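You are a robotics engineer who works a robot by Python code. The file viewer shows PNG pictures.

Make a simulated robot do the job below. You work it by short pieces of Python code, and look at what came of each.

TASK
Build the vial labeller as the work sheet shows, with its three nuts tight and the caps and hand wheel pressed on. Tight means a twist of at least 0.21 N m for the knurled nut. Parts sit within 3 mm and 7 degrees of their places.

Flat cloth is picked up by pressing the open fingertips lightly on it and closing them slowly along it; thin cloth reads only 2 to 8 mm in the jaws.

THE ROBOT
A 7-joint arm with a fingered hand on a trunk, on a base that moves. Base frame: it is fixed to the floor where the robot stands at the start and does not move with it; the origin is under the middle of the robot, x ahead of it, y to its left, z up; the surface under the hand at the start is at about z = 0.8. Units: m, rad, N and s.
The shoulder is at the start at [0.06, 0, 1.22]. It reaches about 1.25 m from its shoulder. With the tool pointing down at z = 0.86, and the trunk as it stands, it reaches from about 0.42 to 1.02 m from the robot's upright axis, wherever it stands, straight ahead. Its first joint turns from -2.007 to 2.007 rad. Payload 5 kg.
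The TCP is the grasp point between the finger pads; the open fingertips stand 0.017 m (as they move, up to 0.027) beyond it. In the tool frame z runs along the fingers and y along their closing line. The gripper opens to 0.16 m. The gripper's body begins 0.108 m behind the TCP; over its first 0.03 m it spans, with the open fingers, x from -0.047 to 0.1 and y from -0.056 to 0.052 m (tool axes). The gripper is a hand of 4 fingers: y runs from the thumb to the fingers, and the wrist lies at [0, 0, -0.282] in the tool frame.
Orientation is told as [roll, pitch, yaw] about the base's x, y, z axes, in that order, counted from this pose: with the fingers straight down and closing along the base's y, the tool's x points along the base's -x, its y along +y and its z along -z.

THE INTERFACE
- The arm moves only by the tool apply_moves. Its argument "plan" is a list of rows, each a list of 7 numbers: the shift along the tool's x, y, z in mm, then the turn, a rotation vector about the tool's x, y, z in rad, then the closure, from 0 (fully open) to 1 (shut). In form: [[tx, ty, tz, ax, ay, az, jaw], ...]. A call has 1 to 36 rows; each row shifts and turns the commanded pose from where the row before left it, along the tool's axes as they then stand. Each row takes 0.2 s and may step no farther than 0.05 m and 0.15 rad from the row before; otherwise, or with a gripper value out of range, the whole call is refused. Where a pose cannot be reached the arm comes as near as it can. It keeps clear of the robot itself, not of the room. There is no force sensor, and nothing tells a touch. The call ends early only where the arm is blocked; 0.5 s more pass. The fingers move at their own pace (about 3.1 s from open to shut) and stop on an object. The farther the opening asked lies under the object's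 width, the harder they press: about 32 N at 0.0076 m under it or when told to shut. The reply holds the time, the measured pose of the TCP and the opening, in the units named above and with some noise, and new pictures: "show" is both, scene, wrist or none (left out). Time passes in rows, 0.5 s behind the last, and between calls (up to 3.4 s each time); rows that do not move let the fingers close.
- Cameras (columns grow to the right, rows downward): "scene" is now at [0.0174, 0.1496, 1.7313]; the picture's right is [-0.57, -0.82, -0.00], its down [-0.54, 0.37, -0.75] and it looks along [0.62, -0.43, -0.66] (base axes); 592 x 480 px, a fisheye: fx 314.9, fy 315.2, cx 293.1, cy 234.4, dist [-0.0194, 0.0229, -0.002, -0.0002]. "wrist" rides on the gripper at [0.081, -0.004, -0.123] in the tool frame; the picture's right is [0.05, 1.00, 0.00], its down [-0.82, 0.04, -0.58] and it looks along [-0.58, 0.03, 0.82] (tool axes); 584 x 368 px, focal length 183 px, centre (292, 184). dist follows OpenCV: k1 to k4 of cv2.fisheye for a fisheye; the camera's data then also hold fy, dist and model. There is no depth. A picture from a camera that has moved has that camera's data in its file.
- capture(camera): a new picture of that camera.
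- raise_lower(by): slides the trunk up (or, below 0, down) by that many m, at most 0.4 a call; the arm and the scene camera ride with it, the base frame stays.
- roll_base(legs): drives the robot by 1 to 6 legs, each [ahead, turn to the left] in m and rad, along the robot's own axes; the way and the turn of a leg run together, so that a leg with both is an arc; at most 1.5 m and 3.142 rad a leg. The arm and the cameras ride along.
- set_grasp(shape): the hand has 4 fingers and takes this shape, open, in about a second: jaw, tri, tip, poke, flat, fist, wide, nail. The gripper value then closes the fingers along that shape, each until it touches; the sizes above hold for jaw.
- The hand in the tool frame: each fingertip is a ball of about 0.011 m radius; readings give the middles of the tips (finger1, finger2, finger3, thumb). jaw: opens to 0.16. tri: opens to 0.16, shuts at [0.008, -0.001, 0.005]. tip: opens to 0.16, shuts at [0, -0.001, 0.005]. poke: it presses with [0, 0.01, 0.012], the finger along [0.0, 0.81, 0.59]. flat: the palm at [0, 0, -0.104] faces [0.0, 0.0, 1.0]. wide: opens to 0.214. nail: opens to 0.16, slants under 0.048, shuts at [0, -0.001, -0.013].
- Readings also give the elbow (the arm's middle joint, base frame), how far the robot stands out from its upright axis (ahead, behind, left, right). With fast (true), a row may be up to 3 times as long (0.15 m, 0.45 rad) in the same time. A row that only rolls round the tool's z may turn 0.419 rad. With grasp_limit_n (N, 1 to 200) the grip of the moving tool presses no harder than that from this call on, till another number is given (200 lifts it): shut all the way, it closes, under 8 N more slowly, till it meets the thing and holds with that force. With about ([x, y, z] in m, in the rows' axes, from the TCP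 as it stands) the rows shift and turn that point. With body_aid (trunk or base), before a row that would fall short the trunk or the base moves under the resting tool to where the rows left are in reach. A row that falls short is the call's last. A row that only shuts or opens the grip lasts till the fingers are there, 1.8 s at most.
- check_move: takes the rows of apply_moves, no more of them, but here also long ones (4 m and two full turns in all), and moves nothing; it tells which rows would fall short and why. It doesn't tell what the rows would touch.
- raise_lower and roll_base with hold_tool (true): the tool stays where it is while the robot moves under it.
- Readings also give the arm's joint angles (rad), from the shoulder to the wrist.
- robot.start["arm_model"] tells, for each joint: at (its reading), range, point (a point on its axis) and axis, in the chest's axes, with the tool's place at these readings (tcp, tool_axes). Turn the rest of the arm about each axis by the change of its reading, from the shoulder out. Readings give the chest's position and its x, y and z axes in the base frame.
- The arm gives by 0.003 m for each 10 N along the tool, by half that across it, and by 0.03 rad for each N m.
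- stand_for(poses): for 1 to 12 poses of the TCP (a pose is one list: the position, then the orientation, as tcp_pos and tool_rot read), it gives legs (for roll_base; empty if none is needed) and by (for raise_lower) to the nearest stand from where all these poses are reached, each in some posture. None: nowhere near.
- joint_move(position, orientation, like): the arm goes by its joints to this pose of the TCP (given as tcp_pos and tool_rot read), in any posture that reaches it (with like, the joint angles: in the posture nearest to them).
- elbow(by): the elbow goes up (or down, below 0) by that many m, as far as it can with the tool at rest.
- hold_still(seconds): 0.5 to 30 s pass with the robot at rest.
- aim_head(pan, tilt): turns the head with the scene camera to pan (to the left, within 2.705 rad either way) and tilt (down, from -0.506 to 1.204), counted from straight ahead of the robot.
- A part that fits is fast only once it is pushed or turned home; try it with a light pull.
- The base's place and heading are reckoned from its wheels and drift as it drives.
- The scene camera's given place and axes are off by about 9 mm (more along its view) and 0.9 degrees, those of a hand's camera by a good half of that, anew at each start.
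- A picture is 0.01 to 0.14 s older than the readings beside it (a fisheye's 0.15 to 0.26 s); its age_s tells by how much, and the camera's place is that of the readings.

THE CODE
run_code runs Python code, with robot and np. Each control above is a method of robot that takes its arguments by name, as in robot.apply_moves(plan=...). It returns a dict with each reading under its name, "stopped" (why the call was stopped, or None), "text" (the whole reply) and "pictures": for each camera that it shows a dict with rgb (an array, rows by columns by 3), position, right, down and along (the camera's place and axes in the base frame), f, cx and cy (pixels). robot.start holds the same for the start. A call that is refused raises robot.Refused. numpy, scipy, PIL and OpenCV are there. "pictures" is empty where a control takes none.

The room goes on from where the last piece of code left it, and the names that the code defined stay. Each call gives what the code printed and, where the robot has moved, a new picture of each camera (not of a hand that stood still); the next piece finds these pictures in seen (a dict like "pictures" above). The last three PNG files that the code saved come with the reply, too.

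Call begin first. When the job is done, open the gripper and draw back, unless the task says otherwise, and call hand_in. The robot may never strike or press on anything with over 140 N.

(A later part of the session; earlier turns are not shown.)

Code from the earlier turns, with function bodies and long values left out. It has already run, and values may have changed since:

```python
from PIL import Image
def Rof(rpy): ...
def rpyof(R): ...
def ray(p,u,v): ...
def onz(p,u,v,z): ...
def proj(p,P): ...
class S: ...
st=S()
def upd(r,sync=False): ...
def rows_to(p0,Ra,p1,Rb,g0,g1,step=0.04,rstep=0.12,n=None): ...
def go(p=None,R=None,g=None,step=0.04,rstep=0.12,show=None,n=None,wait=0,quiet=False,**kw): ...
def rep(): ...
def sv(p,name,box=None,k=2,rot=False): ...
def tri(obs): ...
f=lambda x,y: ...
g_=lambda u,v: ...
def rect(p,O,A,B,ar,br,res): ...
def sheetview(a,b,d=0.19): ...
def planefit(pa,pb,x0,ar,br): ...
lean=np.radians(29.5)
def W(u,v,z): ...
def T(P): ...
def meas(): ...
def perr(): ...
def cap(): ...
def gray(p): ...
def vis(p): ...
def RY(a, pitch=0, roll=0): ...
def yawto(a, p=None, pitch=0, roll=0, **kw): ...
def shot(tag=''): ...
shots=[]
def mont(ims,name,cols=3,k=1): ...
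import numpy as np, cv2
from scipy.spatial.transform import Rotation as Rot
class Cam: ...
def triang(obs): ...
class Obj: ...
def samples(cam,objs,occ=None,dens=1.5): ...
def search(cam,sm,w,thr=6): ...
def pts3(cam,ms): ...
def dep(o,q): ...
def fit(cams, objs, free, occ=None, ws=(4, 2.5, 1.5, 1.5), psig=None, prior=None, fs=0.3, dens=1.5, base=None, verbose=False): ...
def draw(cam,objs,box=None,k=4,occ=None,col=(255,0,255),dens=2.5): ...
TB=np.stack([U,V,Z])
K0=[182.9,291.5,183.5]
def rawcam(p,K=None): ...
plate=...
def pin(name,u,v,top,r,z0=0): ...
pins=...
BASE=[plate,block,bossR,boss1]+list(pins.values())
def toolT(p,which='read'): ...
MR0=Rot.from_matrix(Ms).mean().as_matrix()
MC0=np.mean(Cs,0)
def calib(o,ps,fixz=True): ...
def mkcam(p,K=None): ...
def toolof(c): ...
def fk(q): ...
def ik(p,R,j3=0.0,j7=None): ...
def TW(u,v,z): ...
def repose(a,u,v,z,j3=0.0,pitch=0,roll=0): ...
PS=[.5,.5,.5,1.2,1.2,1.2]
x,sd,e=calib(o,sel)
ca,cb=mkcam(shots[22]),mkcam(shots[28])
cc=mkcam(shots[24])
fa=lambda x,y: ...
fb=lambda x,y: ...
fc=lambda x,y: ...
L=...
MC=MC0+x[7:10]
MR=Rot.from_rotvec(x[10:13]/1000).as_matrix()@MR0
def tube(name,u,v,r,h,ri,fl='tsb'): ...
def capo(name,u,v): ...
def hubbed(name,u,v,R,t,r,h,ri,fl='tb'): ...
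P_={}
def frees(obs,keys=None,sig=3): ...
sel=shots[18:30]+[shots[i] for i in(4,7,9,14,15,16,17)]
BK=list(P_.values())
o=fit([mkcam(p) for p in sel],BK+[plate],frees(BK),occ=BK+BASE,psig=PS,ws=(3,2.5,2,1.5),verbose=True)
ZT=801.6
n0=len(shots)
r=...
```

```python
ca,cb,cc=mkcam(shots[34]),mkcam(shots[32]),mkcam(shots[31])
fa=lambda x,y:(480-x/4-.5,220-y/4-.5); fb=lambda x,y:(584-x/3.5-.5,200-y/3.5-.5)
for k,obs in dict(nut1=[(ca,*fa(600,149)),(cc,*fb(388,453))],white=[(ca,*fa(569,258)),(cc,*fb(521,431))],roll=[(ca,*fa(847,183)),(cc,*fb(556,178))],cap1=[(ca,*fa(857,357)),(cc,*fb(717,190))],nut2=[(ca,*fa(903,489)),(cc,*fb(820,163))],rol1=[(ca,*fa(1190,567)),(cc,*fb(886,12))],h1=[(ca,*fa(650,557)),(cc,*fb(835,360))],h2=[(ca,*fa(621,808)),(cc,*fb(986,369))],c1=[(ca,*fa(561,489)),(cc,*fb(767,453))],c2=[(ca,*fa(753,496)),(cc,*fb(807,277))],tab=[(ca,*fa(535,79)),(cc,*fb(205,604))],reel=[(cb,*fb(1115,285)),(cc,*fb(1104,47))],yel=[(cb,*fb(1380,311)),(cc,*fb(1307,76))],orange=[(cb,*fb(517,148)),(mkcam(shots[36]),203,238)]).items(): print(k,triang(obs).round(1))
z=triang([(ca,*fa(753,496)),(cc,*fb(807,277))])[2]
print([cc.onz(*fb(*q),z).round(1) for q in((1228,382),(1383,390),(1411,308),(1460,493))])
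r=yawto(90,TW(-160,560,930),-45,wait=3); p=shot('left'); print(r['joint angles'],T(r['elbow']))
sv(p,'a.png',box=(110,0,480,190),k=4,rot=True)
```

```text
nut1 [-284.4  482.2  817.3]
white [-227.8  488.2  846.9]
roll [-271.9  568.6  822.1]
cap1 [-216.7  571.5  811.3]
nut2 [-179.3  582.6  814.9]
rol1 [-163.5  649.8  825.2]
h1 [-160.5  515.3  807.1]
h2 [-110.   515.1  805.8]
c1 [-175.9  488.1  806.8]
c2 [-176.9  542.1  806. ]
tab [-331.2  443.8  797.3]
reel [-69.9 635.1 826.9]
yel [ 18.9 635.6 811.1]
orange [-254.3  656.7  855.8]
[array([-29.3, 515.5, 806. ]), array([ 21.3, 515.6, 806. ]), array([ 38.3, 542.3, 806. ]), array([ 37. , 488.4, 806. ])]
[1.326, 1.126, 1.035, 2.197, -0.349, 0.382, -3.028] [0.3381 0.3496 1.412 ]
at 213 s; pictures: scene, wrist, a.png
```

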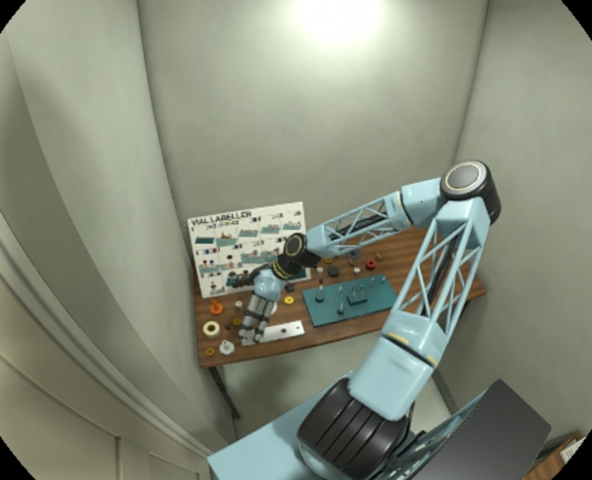

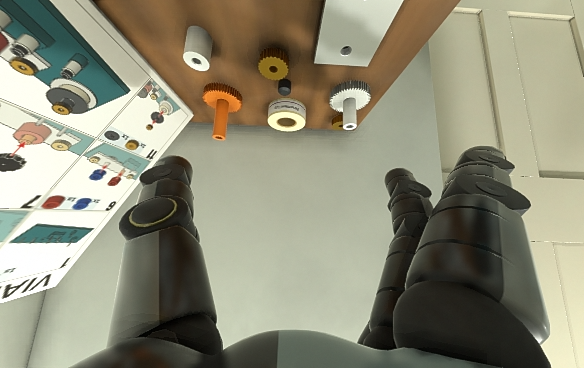

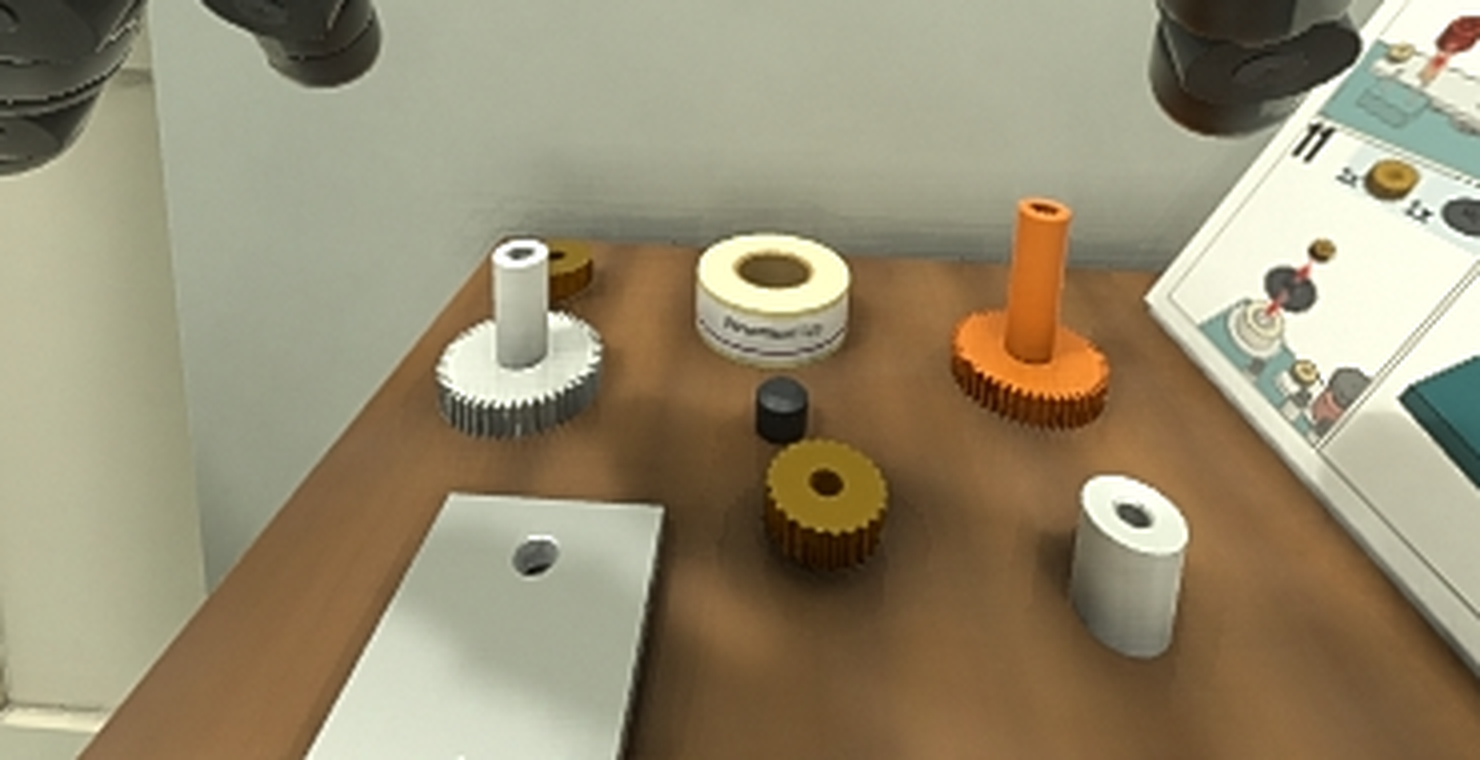

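```python
LF=[tube('nut1',-284.4,482.2,14.55,14,4.07,'t'),tube('nut2',-179.3,582.6,14.55,14,4.07,'t'),tube('rol1',-163.5,649.8,10.6,25.3,3.4),tube('roll',-271.9,568.6,28,21,13),capo('cap1',-216.7,571.5),
 hubbed('white',-227.8,488.2,25.5,10,8,45,4.3,'t'),hubbed('orange',-254.3,656.7,25.5,10,8,55,4.3,'t'),hubbed('reeld',-69.9,635.1,42,3,12,25.3,4.4),tube('yellow',18.9,635.6,15.5,10,4.3,'t'),
 Obj('bridge',[('box','-L','L','-w','w',0,'h','t'),('hole','r1','h',-90,0),('hole','r1','h',90,0),('hole','r2','h',-40,0),('hole','r2','h',40,0)],x=-69.6,y=515.3,z=ZT,L=107.,w=27.,h=5.,r1=4.8,r2=9.)]
for b in LF: P_[b.name]=b
P_['cap1'].p.update(r=7.83,h=10.5)
sel=shots[30:38]
fr=[f for f in frees(LF) if f[1]!='z']+[(P_['bridge'],'yaw',20)]
o=fit([mkcam(p) for p in sel],LF+[plate],fr,occ=LF+BASE,psig=PS,ws=(3,2.5,2,1.5),verbose=True)
for b in LF: print(b.name,{k:round(v,2) for k,v in b.p.items() if v},'top',round(b.p['z']+b.p['h'],2))
Image.fromarray(draw(o['cams'][7],LF,(110,0,480,190),k=4)).rotate(180).save('a.png')
Image.fromarray(draw(o['cams'][1],LF,(140,0,584,200),k=3.5)).rotate(180).save('b.png')
c=o['cams'][4];print([c.onz(*fa(*q),ZT).round(1) for q in((535,79),(1140,104),(300,875))])
```

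```text
w 3 n 7879 med 0.156
w 2.5 n 8098 med 0.15
w 2 n 8146 med 0.144
w 1.5 n 8165 med 0.137
nut1 {'x': -284.5, 'y': 481.74, 'z': 801.6, 'r': 14.53, 'h': 14.26, 'ri': 4.08} top 815.86
nut2 {'x': -178.3, 'y': 582.32, 'z': 801.6, 'r': 14.64, 'h': 13.8, 'ri': 4.16} top 815.4
rol1 {'x': -162.69, 'y': 649.56, 'z': 801.6, 'r': 10.64, 'h': 24.93, 'ri': 3.44} top 826.53
roll {'x': -271.02, 'y': 568.47, 'z': 801.6, 'r': 28.08, 'h': 21.04, 'ri': 14.45} top 822.64
cap1 {'x': -215.8, 'y': 571.8, 'z': 801.6, 'r': 7.98, 'h': 9.6} top 811.2
white {'x': -227.56, 'y': 488.32, 'z': 801.6, 'R': 24.67, 't': 10.11, 'r': 8.05, 'h': 45.09, 'ri': 4.36} top 846.69
orange {'x': -245.79, 'y': 655.54, 'z': 801.6, 'R': 24.13, 't': 9.77, 'r': 8.01, 'h': 60.91, 'ri': 4.34} top 862.51
reeld {'x': -69.31, 'y': 636.04, 'z': 801.6, 'R': 42.23, 't': 1.44, 'r': 12.25, 'h': 23.67, 'ri': 4.57} top 825.27
yellow {'x': 19.34, 'y': 635.7, 'z': 801.6, 'r': 16.59, 'h': 9.48, 'ri': 4.1} top 811.08
bridge {'x': -69.41, 'y': 515.15, 'z': 801.6, 'yaw': 1.57, 'L': 106.06, 'w': 27.0, 'h': 6.61, 'r1': 4.68, 'r2': 9.15} top 808.21
[array([-327.5,  445. ,  801.6]), array([-327.7,  688.8,  801.6]), array([-93.8, 443.6, 801.6])]
at 213 s; pictures: a.png, b.png
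```

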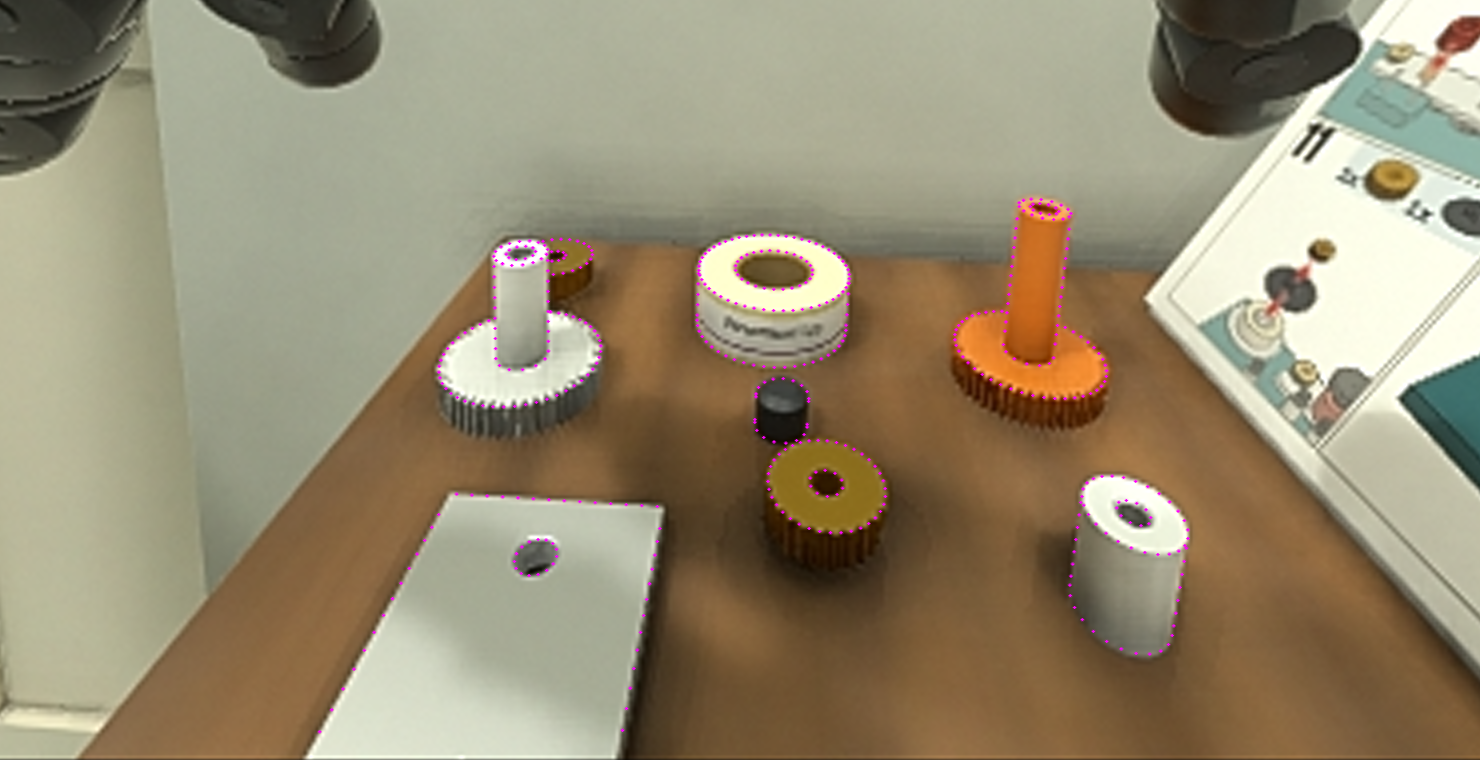

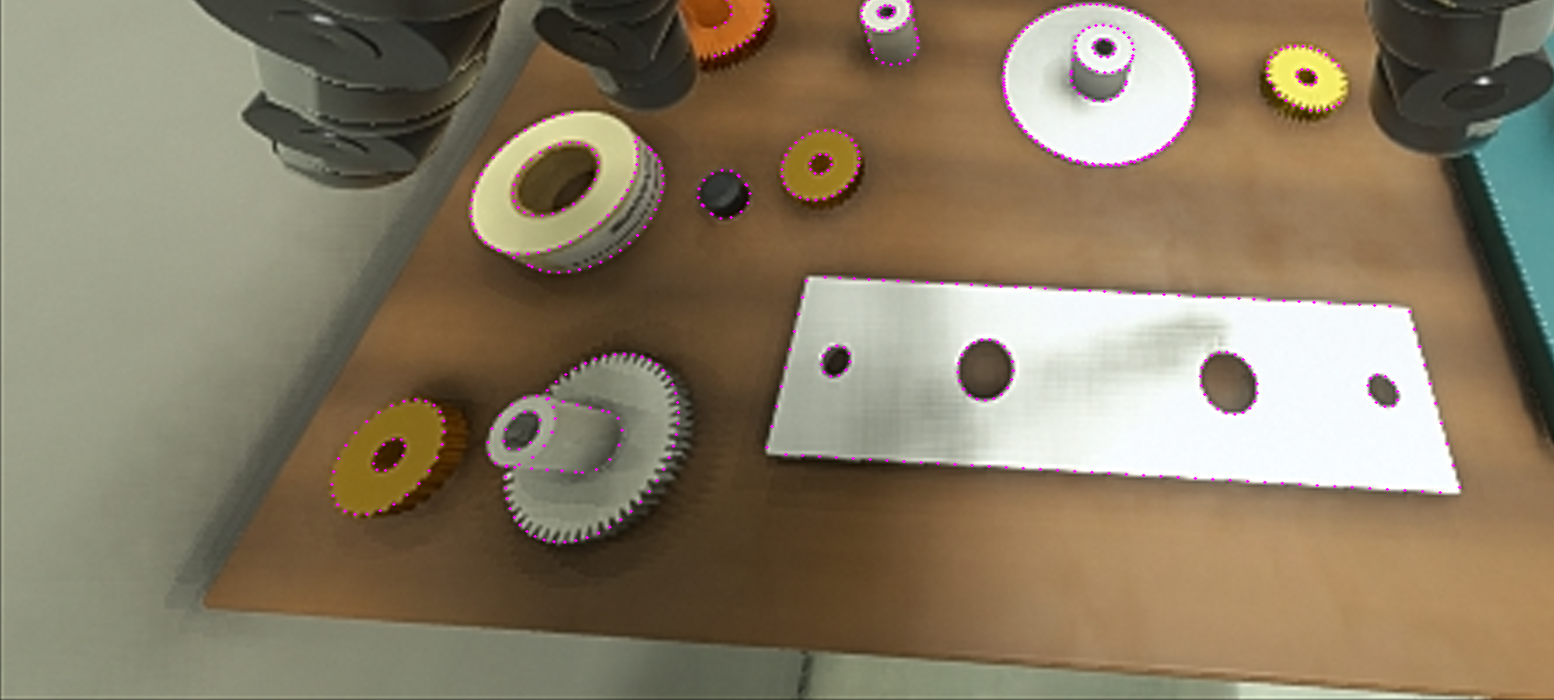

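```python
P_['cap1'].p.update(r=7.83,h=10.5); P_['reeld'].p.update(t=2.5,h=24); P_['blue'].p['t']=2.5; P_['disc'].p.update(z=ZT,t=2.6,h=16.3)
yawto(90,TW(-160,560,1000)); repose(90,-160,560,1000)
fim=[]
for gap in (64,44,30,16):
    go(g=1-gap/160,wait=3,quiet=True); p=shot('fing'); fim.append(p); print(p['gap'],p['tips'])
def grid(p,box,k=3,stp=20):
    im=draw(Cam([0,0,0],np.eye(3),K0,p['rgb']),[],box,k)
    im=np.clip((im/255.)**0.6*255,0,255).astype(np.uint8)
    for x in range(box[0],box[2],stp): cv2.putText(im,str(x),(int((x-box[0])*k),12),0,0.35,(255,0,0)); cv2.line(im,(int((x-box[0]+.5)*k),14),(int((x-box[0]+.5)*k),22),(255,0,0))
    for y in range(box[1],box[3],stp): cv2.putText(im,str(y),(0,int((y-box[1])*k)),0,0.35,(255,0,0)); cv2.line(im,(22,int((y-box[1]+.5)*k)),(32,int((y-box[1]+.5)*k)),(255,0,0))
    return im
mont([grid(p,(120,130,480,300),2.2) for p in fim],'a.png',2)
```

```text
repose None [0.129, 0.435, 0.044, 2.168, -0.033, 0.543, -2.845] elbow [-0.08  0.3   1.66] (array([-0.44,  0.51, -0.4 ]), array([2.9, 2.1, 1.2]))
0.0645 [[0.0299, 0.122, -0.0124], [0.0003, 0.0434, 0.0054], [-0.0305, 0.1249, -0.0158], [-0.0001, -0.0446, 0.0041]]
0.043 [[0.0298, 0.1237, -0.015], [-0.0007, 0.0326, 0.0057], [-0.0297, 0.1245, -0.0138], [-0.0002, -0.0343, 0.0036]]
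0.0304 [[0.0303, 0.1251, -0.0145], [0.0006, 0.0252, 0.0059], [-0.0297, 0.1252, -0.0148], [-0.0004, -0.0274, 0.0041]]
0.016 [[0.0304, 0.1216, -0.012], [0.0004, 0.0184, 0.0053], [-0.0297, 0.1252, -0.0148], [-0.0002, -0.02, 0.0038]]
at 226 s; pictures: scene, wrist, a.png
```

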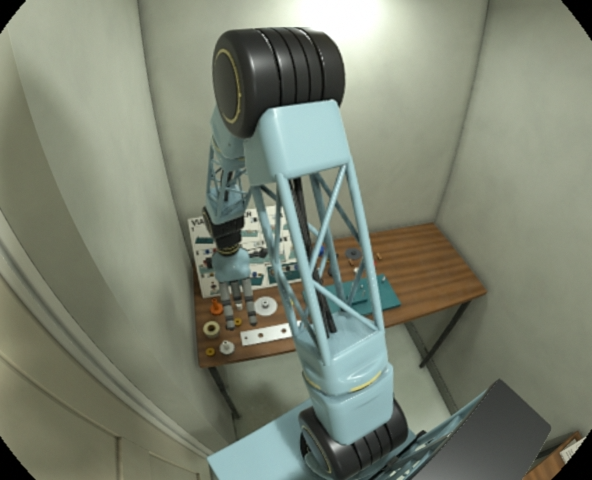

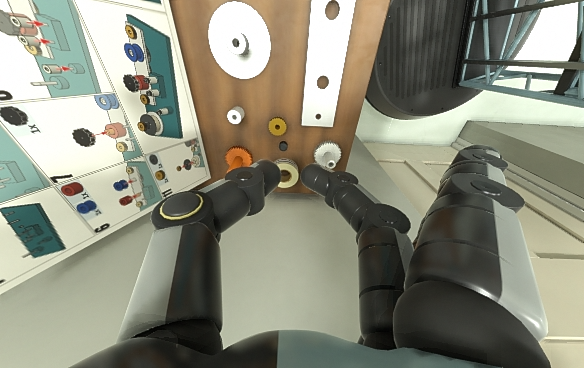

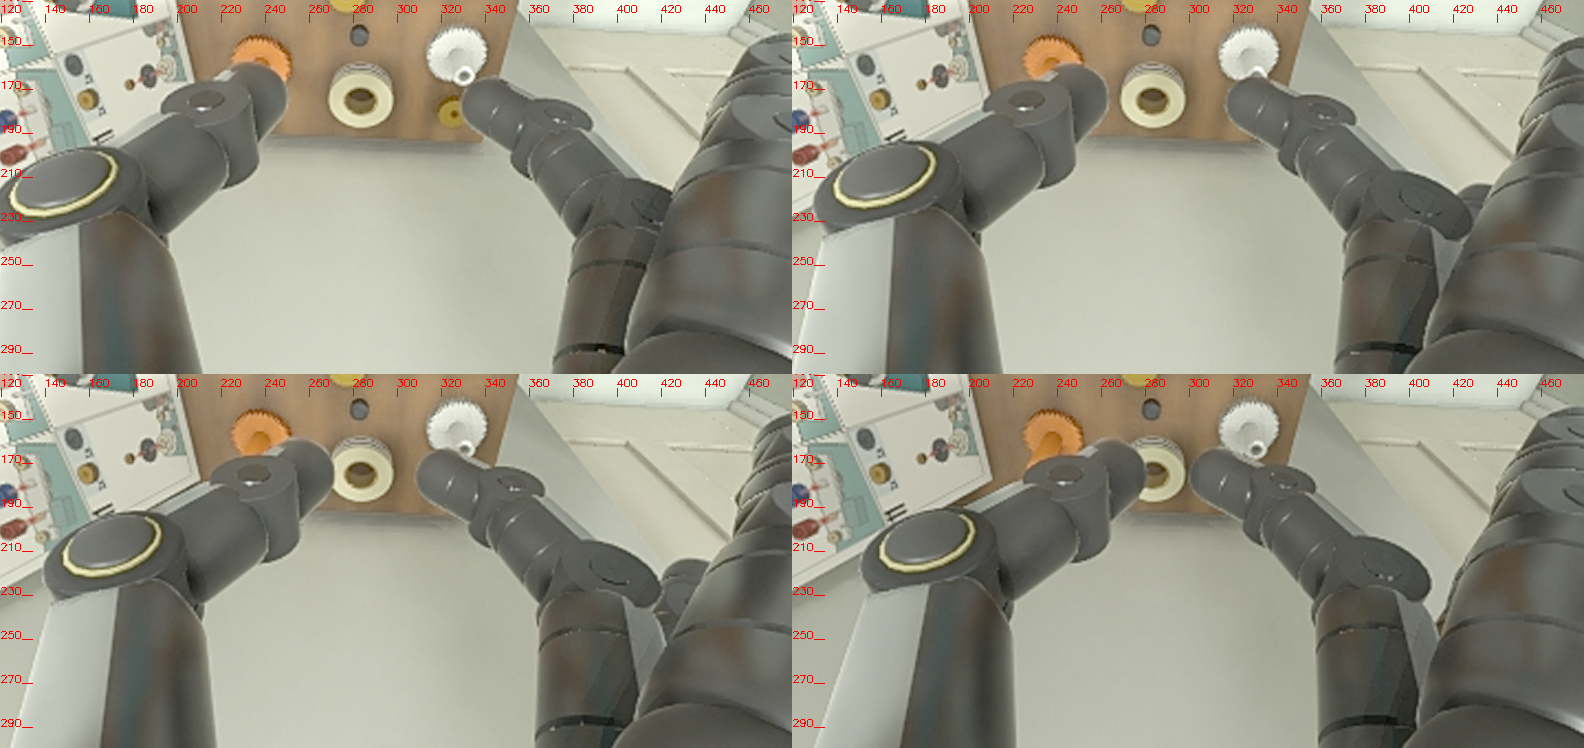

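```python
tc=Cam(MC,MR,K0)
def onx(u,v,x): d=tc.ray(u,v); return tc.C+d*(x-tc.C[0])/d[0]
JJ={64:[(213.6,175.9),(149.5,212.7),(373.2,182.7),(417.7,225)],44:[(227.3,175.5),(162.3,209.5),(362.3,181.8),(405.5,222.7)],30:[(235,175.5),(170.9,207.3),(353.2,179.1),(397.3,219.1)],16:[(245,175.5),(181.4,205.5),(343.6,178.6),(387.3,217.7)]}
JT={}
for gp,q in JJ.items():
    JT[gp]=np.array([onx(*a,x)[1:] for a,x in zip(q,(14,18,12,14))]); print(gp,JT[gp].round(1).tolist())
def handcaps(gap,tips=None):
    gs=[16,30,44,64];A=np.array([JT[g] for g in gs]).reshape(4,-1)
    j=np.array([np.polyval(np.polyfit(gs,A[:,i],1),gap) for i in range(8)]).reshape(4,2)
    P=lambda yz,x=0:np.array([x,yz[0],yz[1]],float)
    tt=P((-gap/2-12.2,4));ft=P((gap/2+10.8,6))
    caps=[(tt,P(j[0]),12),(P(j[0]),P(j[0]),15),(P(j[0]),P(j[1]),13.5),(P(j[1]),P(j[1]),20),(P(j[1]),P((-40,-120)),17),
          (ft,P(j[2]),11),(P(j[2]),P(j[2]),13.5),(P(j[2]),P(j[3]),12),(P(j[3]),P(j[3]),17),(P(j[3]),P((40,-110)),14)]
    for i,x in ((0,30),(2,-30)):
        t=np.array(tips[i])*1000 if tips is not None else np.array([x,124,-14.])
        caps+=[(t,np.array([x,40,-110.]),15)]
    return caps
def segdist(a,b,P):
    d=b-a;t=np.clip((P-a)@d/max(d@d,1e-9),0,1);return np.linalg.norm(P-a-t[:,None]*d,axis=1)
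def capballs(caps,stp=4):
    B=[]
    for a,b,r in caps:
        for t in np.linspace(0,1,int(np.linalg.norm(b-a)/stp)+1): B.append(np.r_[a+(b-a)*t,r])
    return np.array(B)
class Hand:
    def __init__(s,cam,gap,tips=None,m=1.2):
        t,R=toolof(cam);B=capballs(handcaps(gap,tips));s.c=B[:,:3]@R.T+t;s.r=B[:,3]+m
    def hides(s,C,P):
        D=P-C;L=np.linalg.norm(D,axis=1);D=D/L[:,None];Q=s.c-C;t=np.minimum(D@Q.T,L[:,None])
        return ((Q*Q).sum(1)[None]-2*t*(D@Q.T)+t*t<s.r[None]**2).any(1)
ims=[]
uu,vv=np.meshgrid(np.arange(584),np.arange(368))
for p in (fim[0],fim[3]):
    c=mkcam(p);h=Hand(c,p['gap']*1000,p['tips'],0)
    D=np.stack([(uu-K0[1])/K0[0],(vv-K0[2])/K0[0],np.ones_like(uu)],-1).reshape(-1,3)@c.R.T
    mk=h.hides(c.C,c.C+D*300).reshape(368,584).astype(np.uint8);im=np.clip((p['rgb']/255.)**0.6*255,0,255).astype(np.uint8)
    im=cv2.resize(im,None,fx=2,fy=2,interpolation=cv2.INTER_CUBIC);cs,_=cv2.findContours(cv2.resize(mk,None,fx=2,fy=2,interpolation=0),cv2.RETR_LIST,1);cv2.drawContours(im,cs,-1,(255,0,0));ims.append(im[250:])
mont(ims,'a.png',1)
```

```text
64 [[-50.6, -21.6], [-65.7, -60.4], [56.7, -18.1], [64.3, -57.8]]
44 [[-42.1, -20.4], [-61.3, -58.0], [49.2, -17.6], [58.7, -56.5]]
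30 [[-37.2, -20.0], [-58.2, -56.3], [43.7, -14.7], [55.5, -54.2]]
16 [[-30.8, -19.5], [-54.0, -54.8], [36.9, -14.6], [50.5, -53.5]]
at 226 s; pictures: a.png
```

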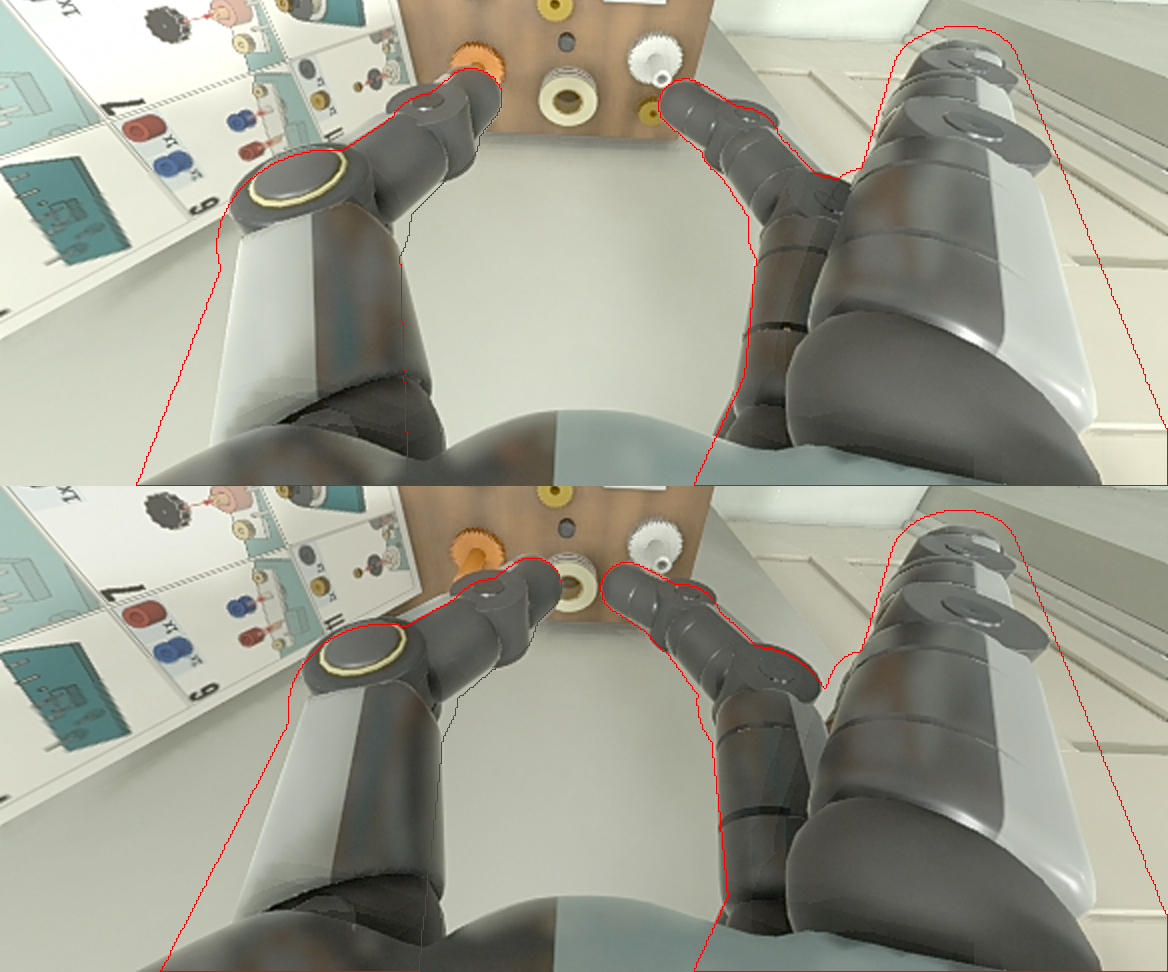

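```python
rests=[Obj('rest1',[('box',-4,4,0,40,0,11,'')],x=309.5,y=743.,z=ZT),Obj('rest2',[('box',-4,4,0,40,0,11,'')],x=438.7,y=743.,z=ZT)]
def sdist(o,P):
    R,t=o.pose();Q=(P-t)@R;d=np.full(len(P),1e3);v=o.v
    for sec in o.secs:
        if sec[0]=='hole':continue
        if sec[0]=='box':
            x0,x1,y0,y1,z0,z1=[v(a) for a in sec[1:7]];e=np.maximum(np.array([x0,y0,z0])-Q,Q-np.array([x1,y1,z1]))
        else:
            e=np.stack([np.hypot(Q[:,0],Q[:,1])-v(sec[1]),np.maximum(v(sec[2])-Q[:,2],Q[:,2]-v(sec[3]))],1)
        d=np.minimum(d,np.linalg.norm(np.maximum(e,0),axis=1)+np.minimum(e.max(1),0))
    return d
def RT(a,pitch=0,roll=0): return TB@RY(a,pitch,roll)
def clear(pos,a,gap,skip=(),pitch=0,roll=0,low=True,n=3):
    caps=handcaps(gap)
    if low: caps+=[(np.array([x,108,-3.]),np.array([x,60,-60.]),11) for x in(30,-30)]
    caps+=[(np.array([x,y,-125.]),np.array([x,y,-300.]),25) for x in(-25,25) for y in(-30,30)]+[(np.array([50,0,-130.]),np.array([85,0,-130.]),22)]
    B=capballs(caps);P=B[:,:3]@RT(a,pitch,roll).T+np.array(pos);r=B[:,3];out={}
    for o in BASE+list(P_.values())+rests:
        if o.name not in skip: out[o.name]=(sdist(o,P)-r).min()
    out['wall']=(P[:,0]+340-r).min();out['back']=(930-P[:,1]-r).min()
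    e=np.stack([P[:,0]-131,-((P[:,1]-718)*np.cos(lean)-(P[:,2]-802)*np.sin(lean)),P[:,2]-1075],1)
    out['sheet']=(np.linalg.norm(np.maximum(e,0),axis=1)+np.minimum(e.max(1),0)-r).min()
    return [(k,round(float(v),1)) for k,v in sorted(out.items(),key=lambda kv:kv[1])[:n]]
def scan(pos,gap,skip,step=15,**kw):
    print(' '.join(f'{a}:{c[0][0]}{c[0][1]:.0f}' for a in range(-270,90,step) for c in [clear(pos,a,gap,skip,**kw)]))
def xy(o): return o.pose()[1][:2]
ZP=plate.p['z'];print(ZP)
print('yellow pick');scan([*xy(P_['yellow']),819.3],44,['yellow'])
print('yellow place');scan([*xy(pins['pY']),ZP+18.5],42,['yellow','plate'])
print('orange pick');scan([*xy(P_['orange']),ZT+56],30,['orange'])
print('orange place');scan([*xy(pins['pO']),ZP+56],30,['orange'])
print('white pick');scan([*xy(P_['white']),ZT+42],30,['white'])
print('white place');scan([*xy(pins['pW']),ZP+42],30,['white'])
```

```text
818.1201498470697
yellow pick
-270:bridge3 -255:plate-7 -240:plate-7 -225:plate-7 -210:bossR-20 -195:plate-7 -180:bossR-20 -165:plate-7 -150:plate-6 -135:sheet-23 -120:sheet-34 -105:sheet-39 -90:sheet-36 -75:sheet-39 -60:sheet-34 -45:sheet-23 -30:sheet-4 -15:reeld-4 0:reeld5 15:reeld-4 30:reeld5 45:bridge3 60:bridge3 75:bridge3
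yellow place
-270:block-4 -255:block5 -240:block12 -225:pO12 -210:pO2 -195:pO-8 -180:pW-15 -165:pO-8 -150:block1 -135:block-6 -120:block-11 -105:block-14 -90:block-5 -75:block4 -60:wheel6 -45:wheel6 -30:pW2 -15:pW-8 0:pW-15 15:pW-8 30:block0 45:block-7 60:block-12 75:block-12
orange pick
-270:roll27 -255:white28 -240:white32 -225:wall30 -210:wall24 -195:wall18 -180:wall16 -165:wall18 -150:sheet-3 -135:sheet-21 -120:sheet-33 -105:sheet-37 -90:sheet-34 -75:sheet-37 -60:sheet-33 -45:wall-30 -30:wall-43 -15:wall-48 0:wall-45 15:wall-48 30:wall-43 45:wall-30 60:wall-9 75:wall18
orange place
-270:r312 -255:r36 -240:r38 -225:pO14 -210:pO14 -195:pO14 -180:sL13 -165:pO14 -150:pO14 -135:pO14 -120:r212 -105:r212 -90:pO14 -75:r312 -60:r312 -45:pO14 -30:pO14 -15:reel-6 0:reel2 15:reel-12 30:r1-6 45:r110 60:r1-4 75:r27
white pick
-270:roll32 -255:roll29 -240:roll28 -225:nut127 -210:nut122 -195:nut118 -180:nut117 -165:nut117 -150:nut119 -135:nut220 -120:wall17 -105:wall8 -90:wall5 -75:wall8 -60:wall10 -45:wall-12 -30:wall-25 -15:wall-30 0:wall-27 15:wall-30 30:wall-25 45:wall-12 60:wall10 75:nut134
white place
-270:pW11 -255:pW11 -240:pW11 -225:pW11 -210:pW11 -195:sR8 -180:sR5 -165:sR8 -150:pW11 -135:pW11 -120:pW11 -105:pW11 -90:pW11 -75:pW11 -60:pW11 -45:pW11 -30:pW11 -15:sL6 0:sR7 15:r2-9 30:r38 45:r2-11 60:r35 75:pW11
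at 226 s; pictures: none, as the robot has not moved
```

```python
st.pitch=0;st.roll=0;st.held=None
def cur(): return TB@st.p*1000
def mv(pos=None,a=None,step=30,rstep=0.1,wait=0,g=None,pitch=None,roll=None,ease=True,**kw):
    p1=st.p.copy() if pos is None else TW(*pos);a1=st.yaw if a is None else a;g=st.g if g is None else g
    pt1=st.pitch if pitch is None else pitch;ro1=st.roll if roll is None else roll
    L=np.linalg.norm(p1-st.p)*1000;A=np.radians(abs(a1-st.yaw)+abs(pt1-st.pitch)+abs(ro1-st.roll));n=max(L/step,A/rstep)
    if ease and n>2:
        n=int(np.ceil(n))+2;w=np.minimum(np.minimum(np.arange(1,n+1),np.arange(n,0,-1)),3)/3.;
        while w.sum()<max(L/step,A/rstep): w=np.insert(w,len(w)//2,w.max())
        ts=np.cumsum(w)/w.sum()
    else: n=max(1,int(np.ceil(n-1e-6)));ts=np.arange(1,n+1)/n
    p0=st.p.copy();a0,pt0,ro0=st.yaw,st.pitch,st.roll;pp,RR=st.p,st.R;rows=[]
    for t in ts:
        p=p0+(p1-p0)*t;R=RY(a0+(a1-a0)*t,pt0+(pt1-pt0)*t,ro0+(ro1-ro0)*t)
        rows.append([*map(float,RR.T@(p-pp)*1000),*map(float,Rot.from_matrix(RR.T@R).as_rotvec()),float(g)]);pp,RR=p,R
    rows+=[[0,0,0,0,0,0,float(g)]]*wait
    while rows:
        r=robot.apply_moves(plan=rows[:36],**kw);rows=rows[36:];upd(r)
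        if r['stopped']:
            st.g=g;upd(r,True);raise RuntimeError('STOPPED '+r['text'])
    st.p,st.R,st.g,st.yaw,st.pitch,st.roll=pp,RR,g,a1,pt1,ro1;return r
def rel(d,**kw): return mv(cur()+np.array(d,float),**kw)
def opening(gap,wait=2,**kw): return mv(g=float(np.clip(1-gap/160,0,1)),wait=wait,**kw)
def statics(): return BASE+[o for o in P_.values() if o is not st.held]
def look(free=(),ws=(3,2,1.5),objs=None,tag=''):
    p=shot(tag);c=mkcam(p);c.mask=None;gap=p['gap']*1000
    h=Hand(c,gap,p['tips']);objs=statics() if objs is None else objs;occ=statics()+rests+[h]
    if st.held is not None: occ=occ+[heldat(c)]
    objs=[o for o in objs if np.linalg.norm(o.pose()[1][:2]-c.C[:2])<330]
    o=fit([c],objs,list(free),occ=occ,psig=PS,ws=ws);c=o['cams'][0];st.c=c;st.hand=Hand(c,gap,p['tips']);st.fit=o;st.t,st.Rt=toolof(c);p['cam']=c
    return c
def show(name='a.png',box=(212,100,372,220),k=6,extra=None,raw=True):
    objs=statics()+([st.hobj] if st.held is not None else [])
    a=draw(st.c,objs,box,k,occ=objs+[st.hand]);b=draw(st.c,[],box,k)
    b=np.clip((b/255.)**0.75*255,0,255).astype(np.uint8)
    Image.fromarray(np.hstack([b,a]) if raw else a).save(name)
def centre(name,z,tol=0.45,n=5,off=(0,0)):
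    ob=P_[name]
    for i in range(n):
        look([(ob,'x',2),(ob,'y',2)])
        # point of tool axis at fingertip height
        tip=st.t+st.Rt@np.array([off[0],off[1],5.]);e=np.r_[xy(ob)-tip[:2],z-st.t[2]]
        print(' centre err',e.round(2),'D',st.fit['D'][0].round(1),'n',st.fit['n'],'part',xy(ob).round(2))
        if np.abs(e).max()<tol or i==n-1: return e
        rel(e*0.9,wait=2)
repose(0,19,600,960)
opening(46,grasp_limit_n=8)
mv([*xy(P_['yellow']),850],wait=2)
centre('yellow',850,tol=1); show(k=4.5)
```

```text
repose None [0.436, 0.534, 0.003, 2.117, -0.009, 0.494, -1.637] elbow [0.   0.35 1.63] (array([ 0.88,  0.07, -0.3 ]), array([-0.8,  3.5,  1. ]))
 centre err [-1.64 -0.12  1.23] D [ 0.1 -0.5  0.6 -0.1 -0.6 -0.1] n 946 part [ 18.96 635.61]
 centre err [ 0.09  0.8  -0.18] D [ 0.3  0.6  0.5  0.2 -0.5 -0.8] n 923 part [ 18.99 635.66]
at 233 s; pictures: scene, wrist, a.png
```

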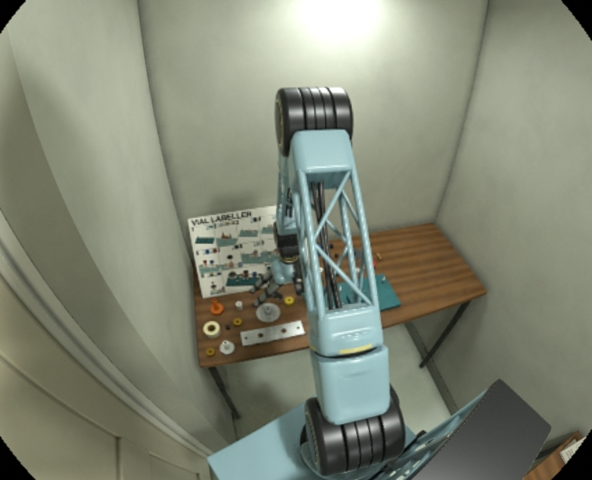

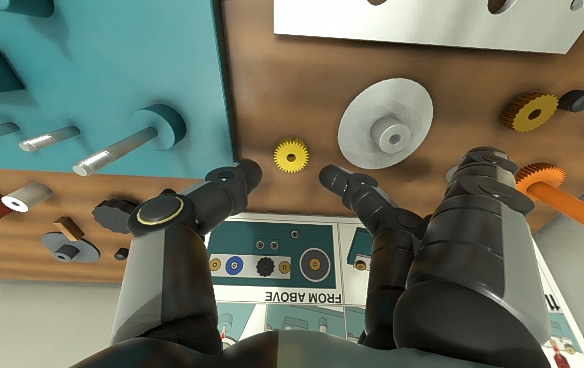

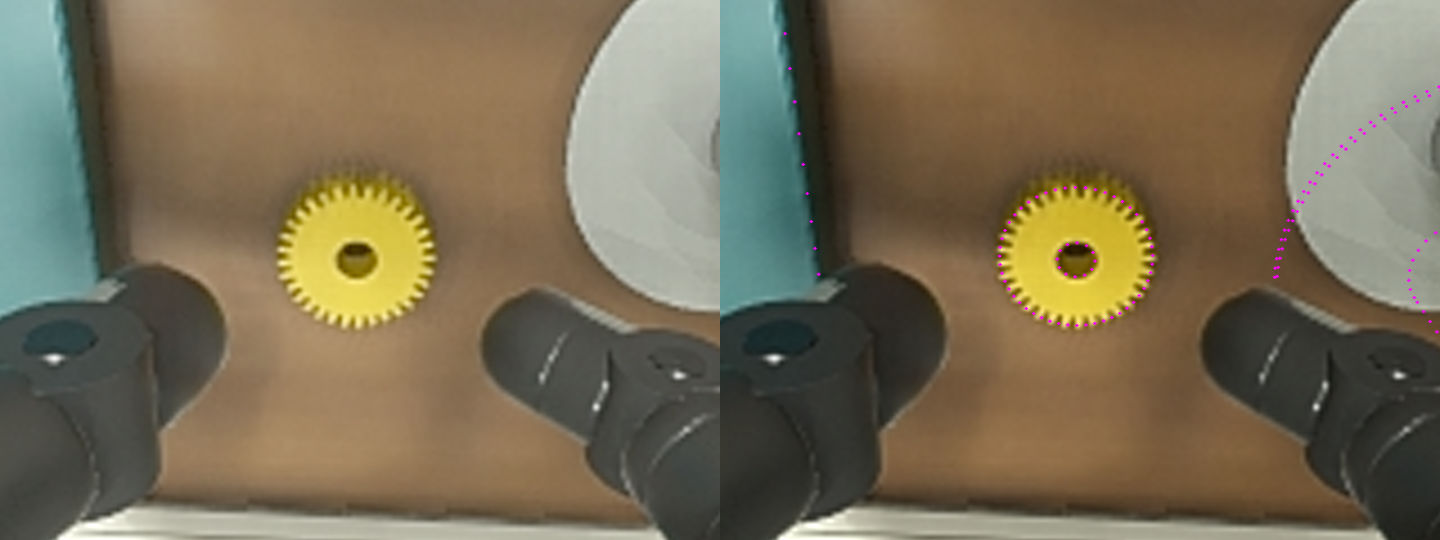

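```python
ims=[]
for i in (37,38,41,42,43):
    p=shots[i];c=mkcam(p);c.mask=None;print(i,p['tag'],toolT(p)[0].round())
    ims.append(draw(c,list(P_.values()),k=1.3))
mont(ims,'a.png',2)
print(st.r['text'])
```

```text
37 left [-160.  560.  931.]
38 fing [-160.  561. 1000.]
41 fing [-160.  561. 1000.]
42  [ 21. 636. 848.]
43  [ 18. 635. 850.]
time_s: 233.1
tcp_pos: [0.5879, -0.2402, 0.8496]
tool_rot: [-0.003, 0.002, -0.358]
finger_gap: 0.0454
shape: tip
fingertips: [[0.0297, 0.124, -0.0141], [0.0001, 0.0335, 0.0058], [-0.0297, 0.1252, -0.0148], [-0.0001, -0.0344, 0.0041]]
joint angles: [0.433, 0.77, 0.009, 2.012, -0.026, 0.361, -1.616]
elbow: [0.4043, -0.158, 1.5461]
joints allow a turn about the tool's z of: [5.585, -2.269]
trunk travel left (down, up): [-0.575, 0.415]
robot x, y, heading: [-0.0009, 0.0018, 0.001]
stands out: [0.675, 0.31, 0.35, 0.35]
chest position: [0.0009, -0.0011, 1.2193]
chest axes: [[1.0, 0.0, -0.0001], [0.0, 1.0, 0.0], [0.0001, 0.0, 1.0]]
head pan, tilt: [-0.604, 0.717]
at 233 s; pictures: a.png
```

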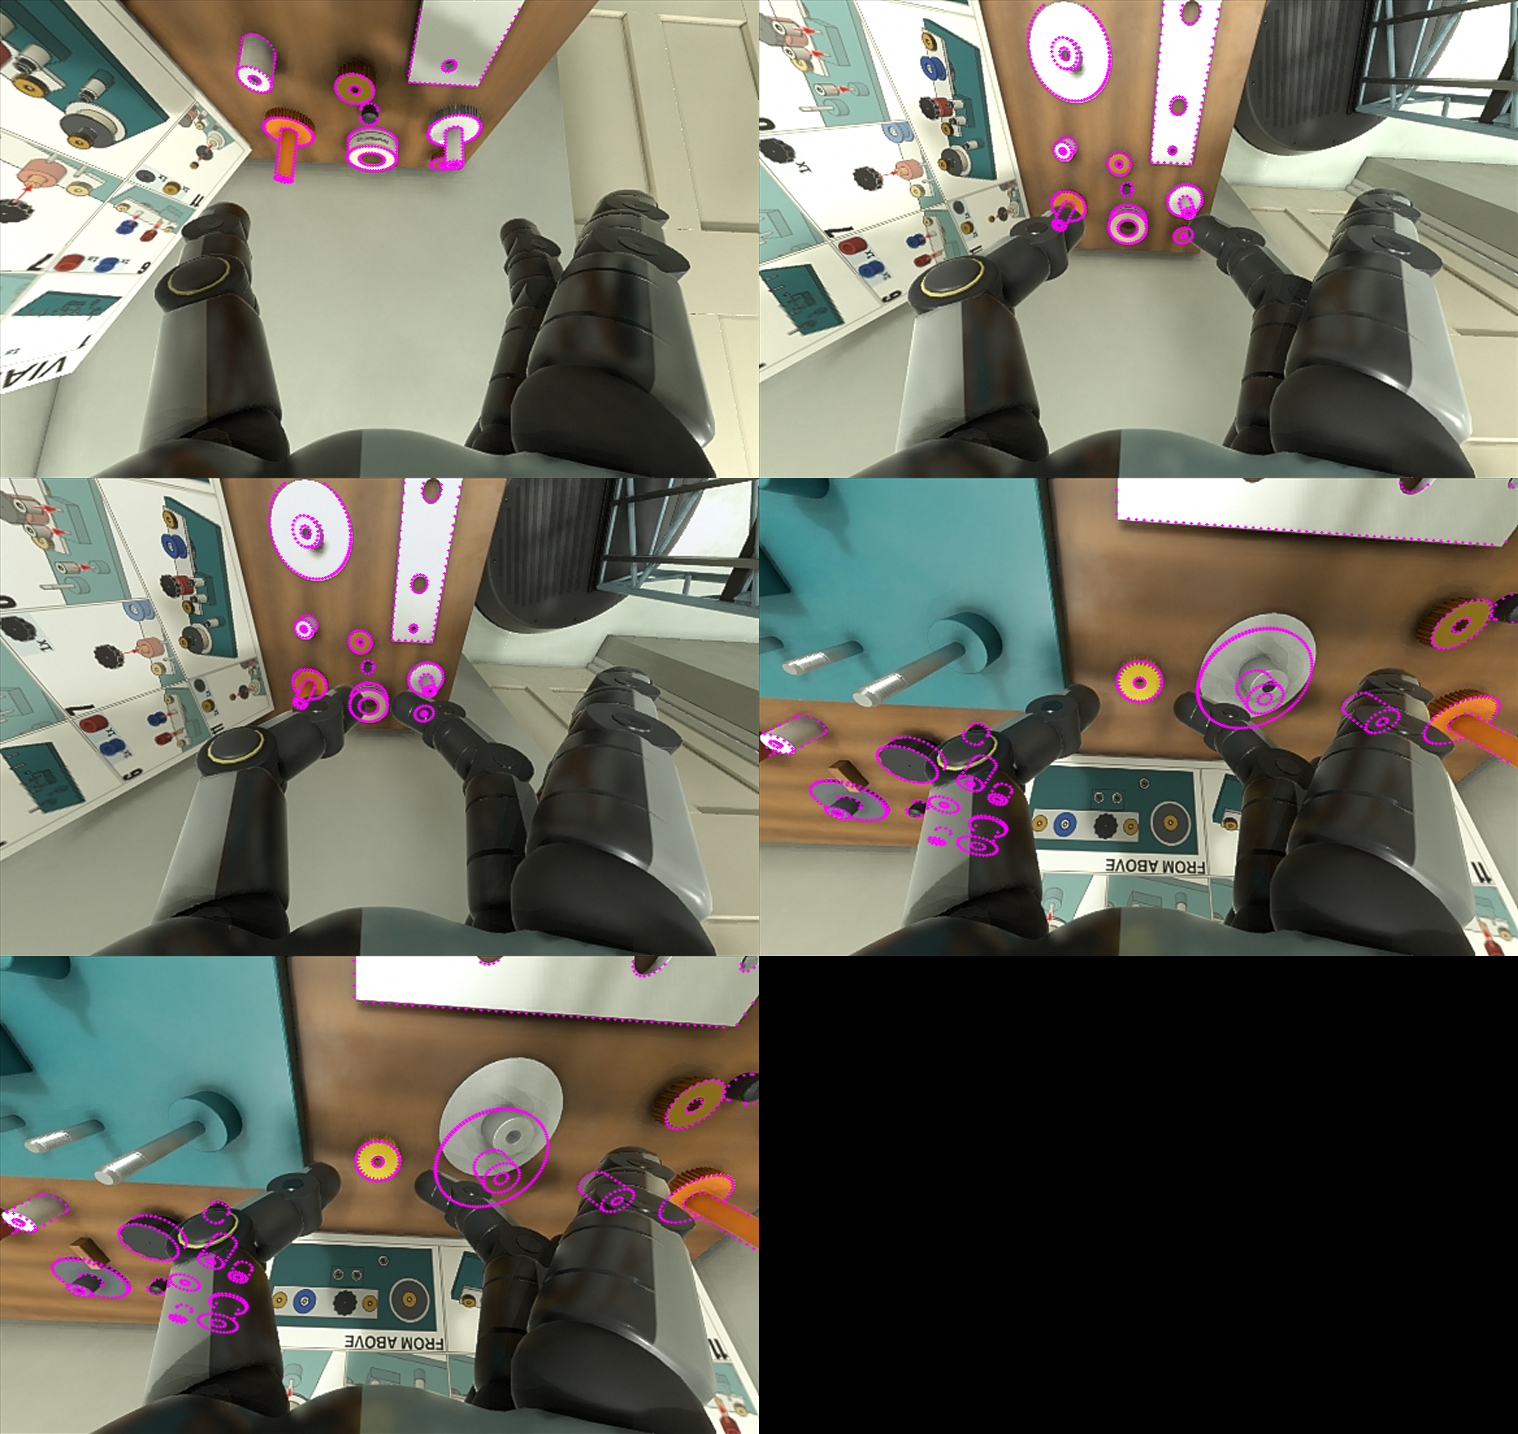

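```python
ob=P_['reeld'];q=st.c.onz(394,139,ZT+24);ob.p.update(x=q[0],y=q[1])
for i in range(4):
    look([(ob,'x',5),(ob,'y',5),(ob,'tx',50),(ob,'ty',50)],ws=(5,3,2,1.5));print({k:round(ob.p[k],2) for k in('x','y','tx','ty')},st.r['time_s'])
    upd(robot.hold_still(seconds=1.5))
show(box=(270,60,450,200),k=4)
```

```text
{'x': -65.44, 'y': 606.09, 'tx': -3.22, 'ty': -18.03} 233.1
{'x': -65.42, 'y': 606.11, 'tx': -3.13, 'ty': -18.36} 234.6
{'x': -65.43, 'y': 606.11, 'tx': -3.57, 'ty': -18.25} 236.1
{'x': -65.42, 'y': 606.11, 'tx': -3.12, 'ty': -18.47} 237.6
at 239 s; pictures: scene, wrist, a.png
```

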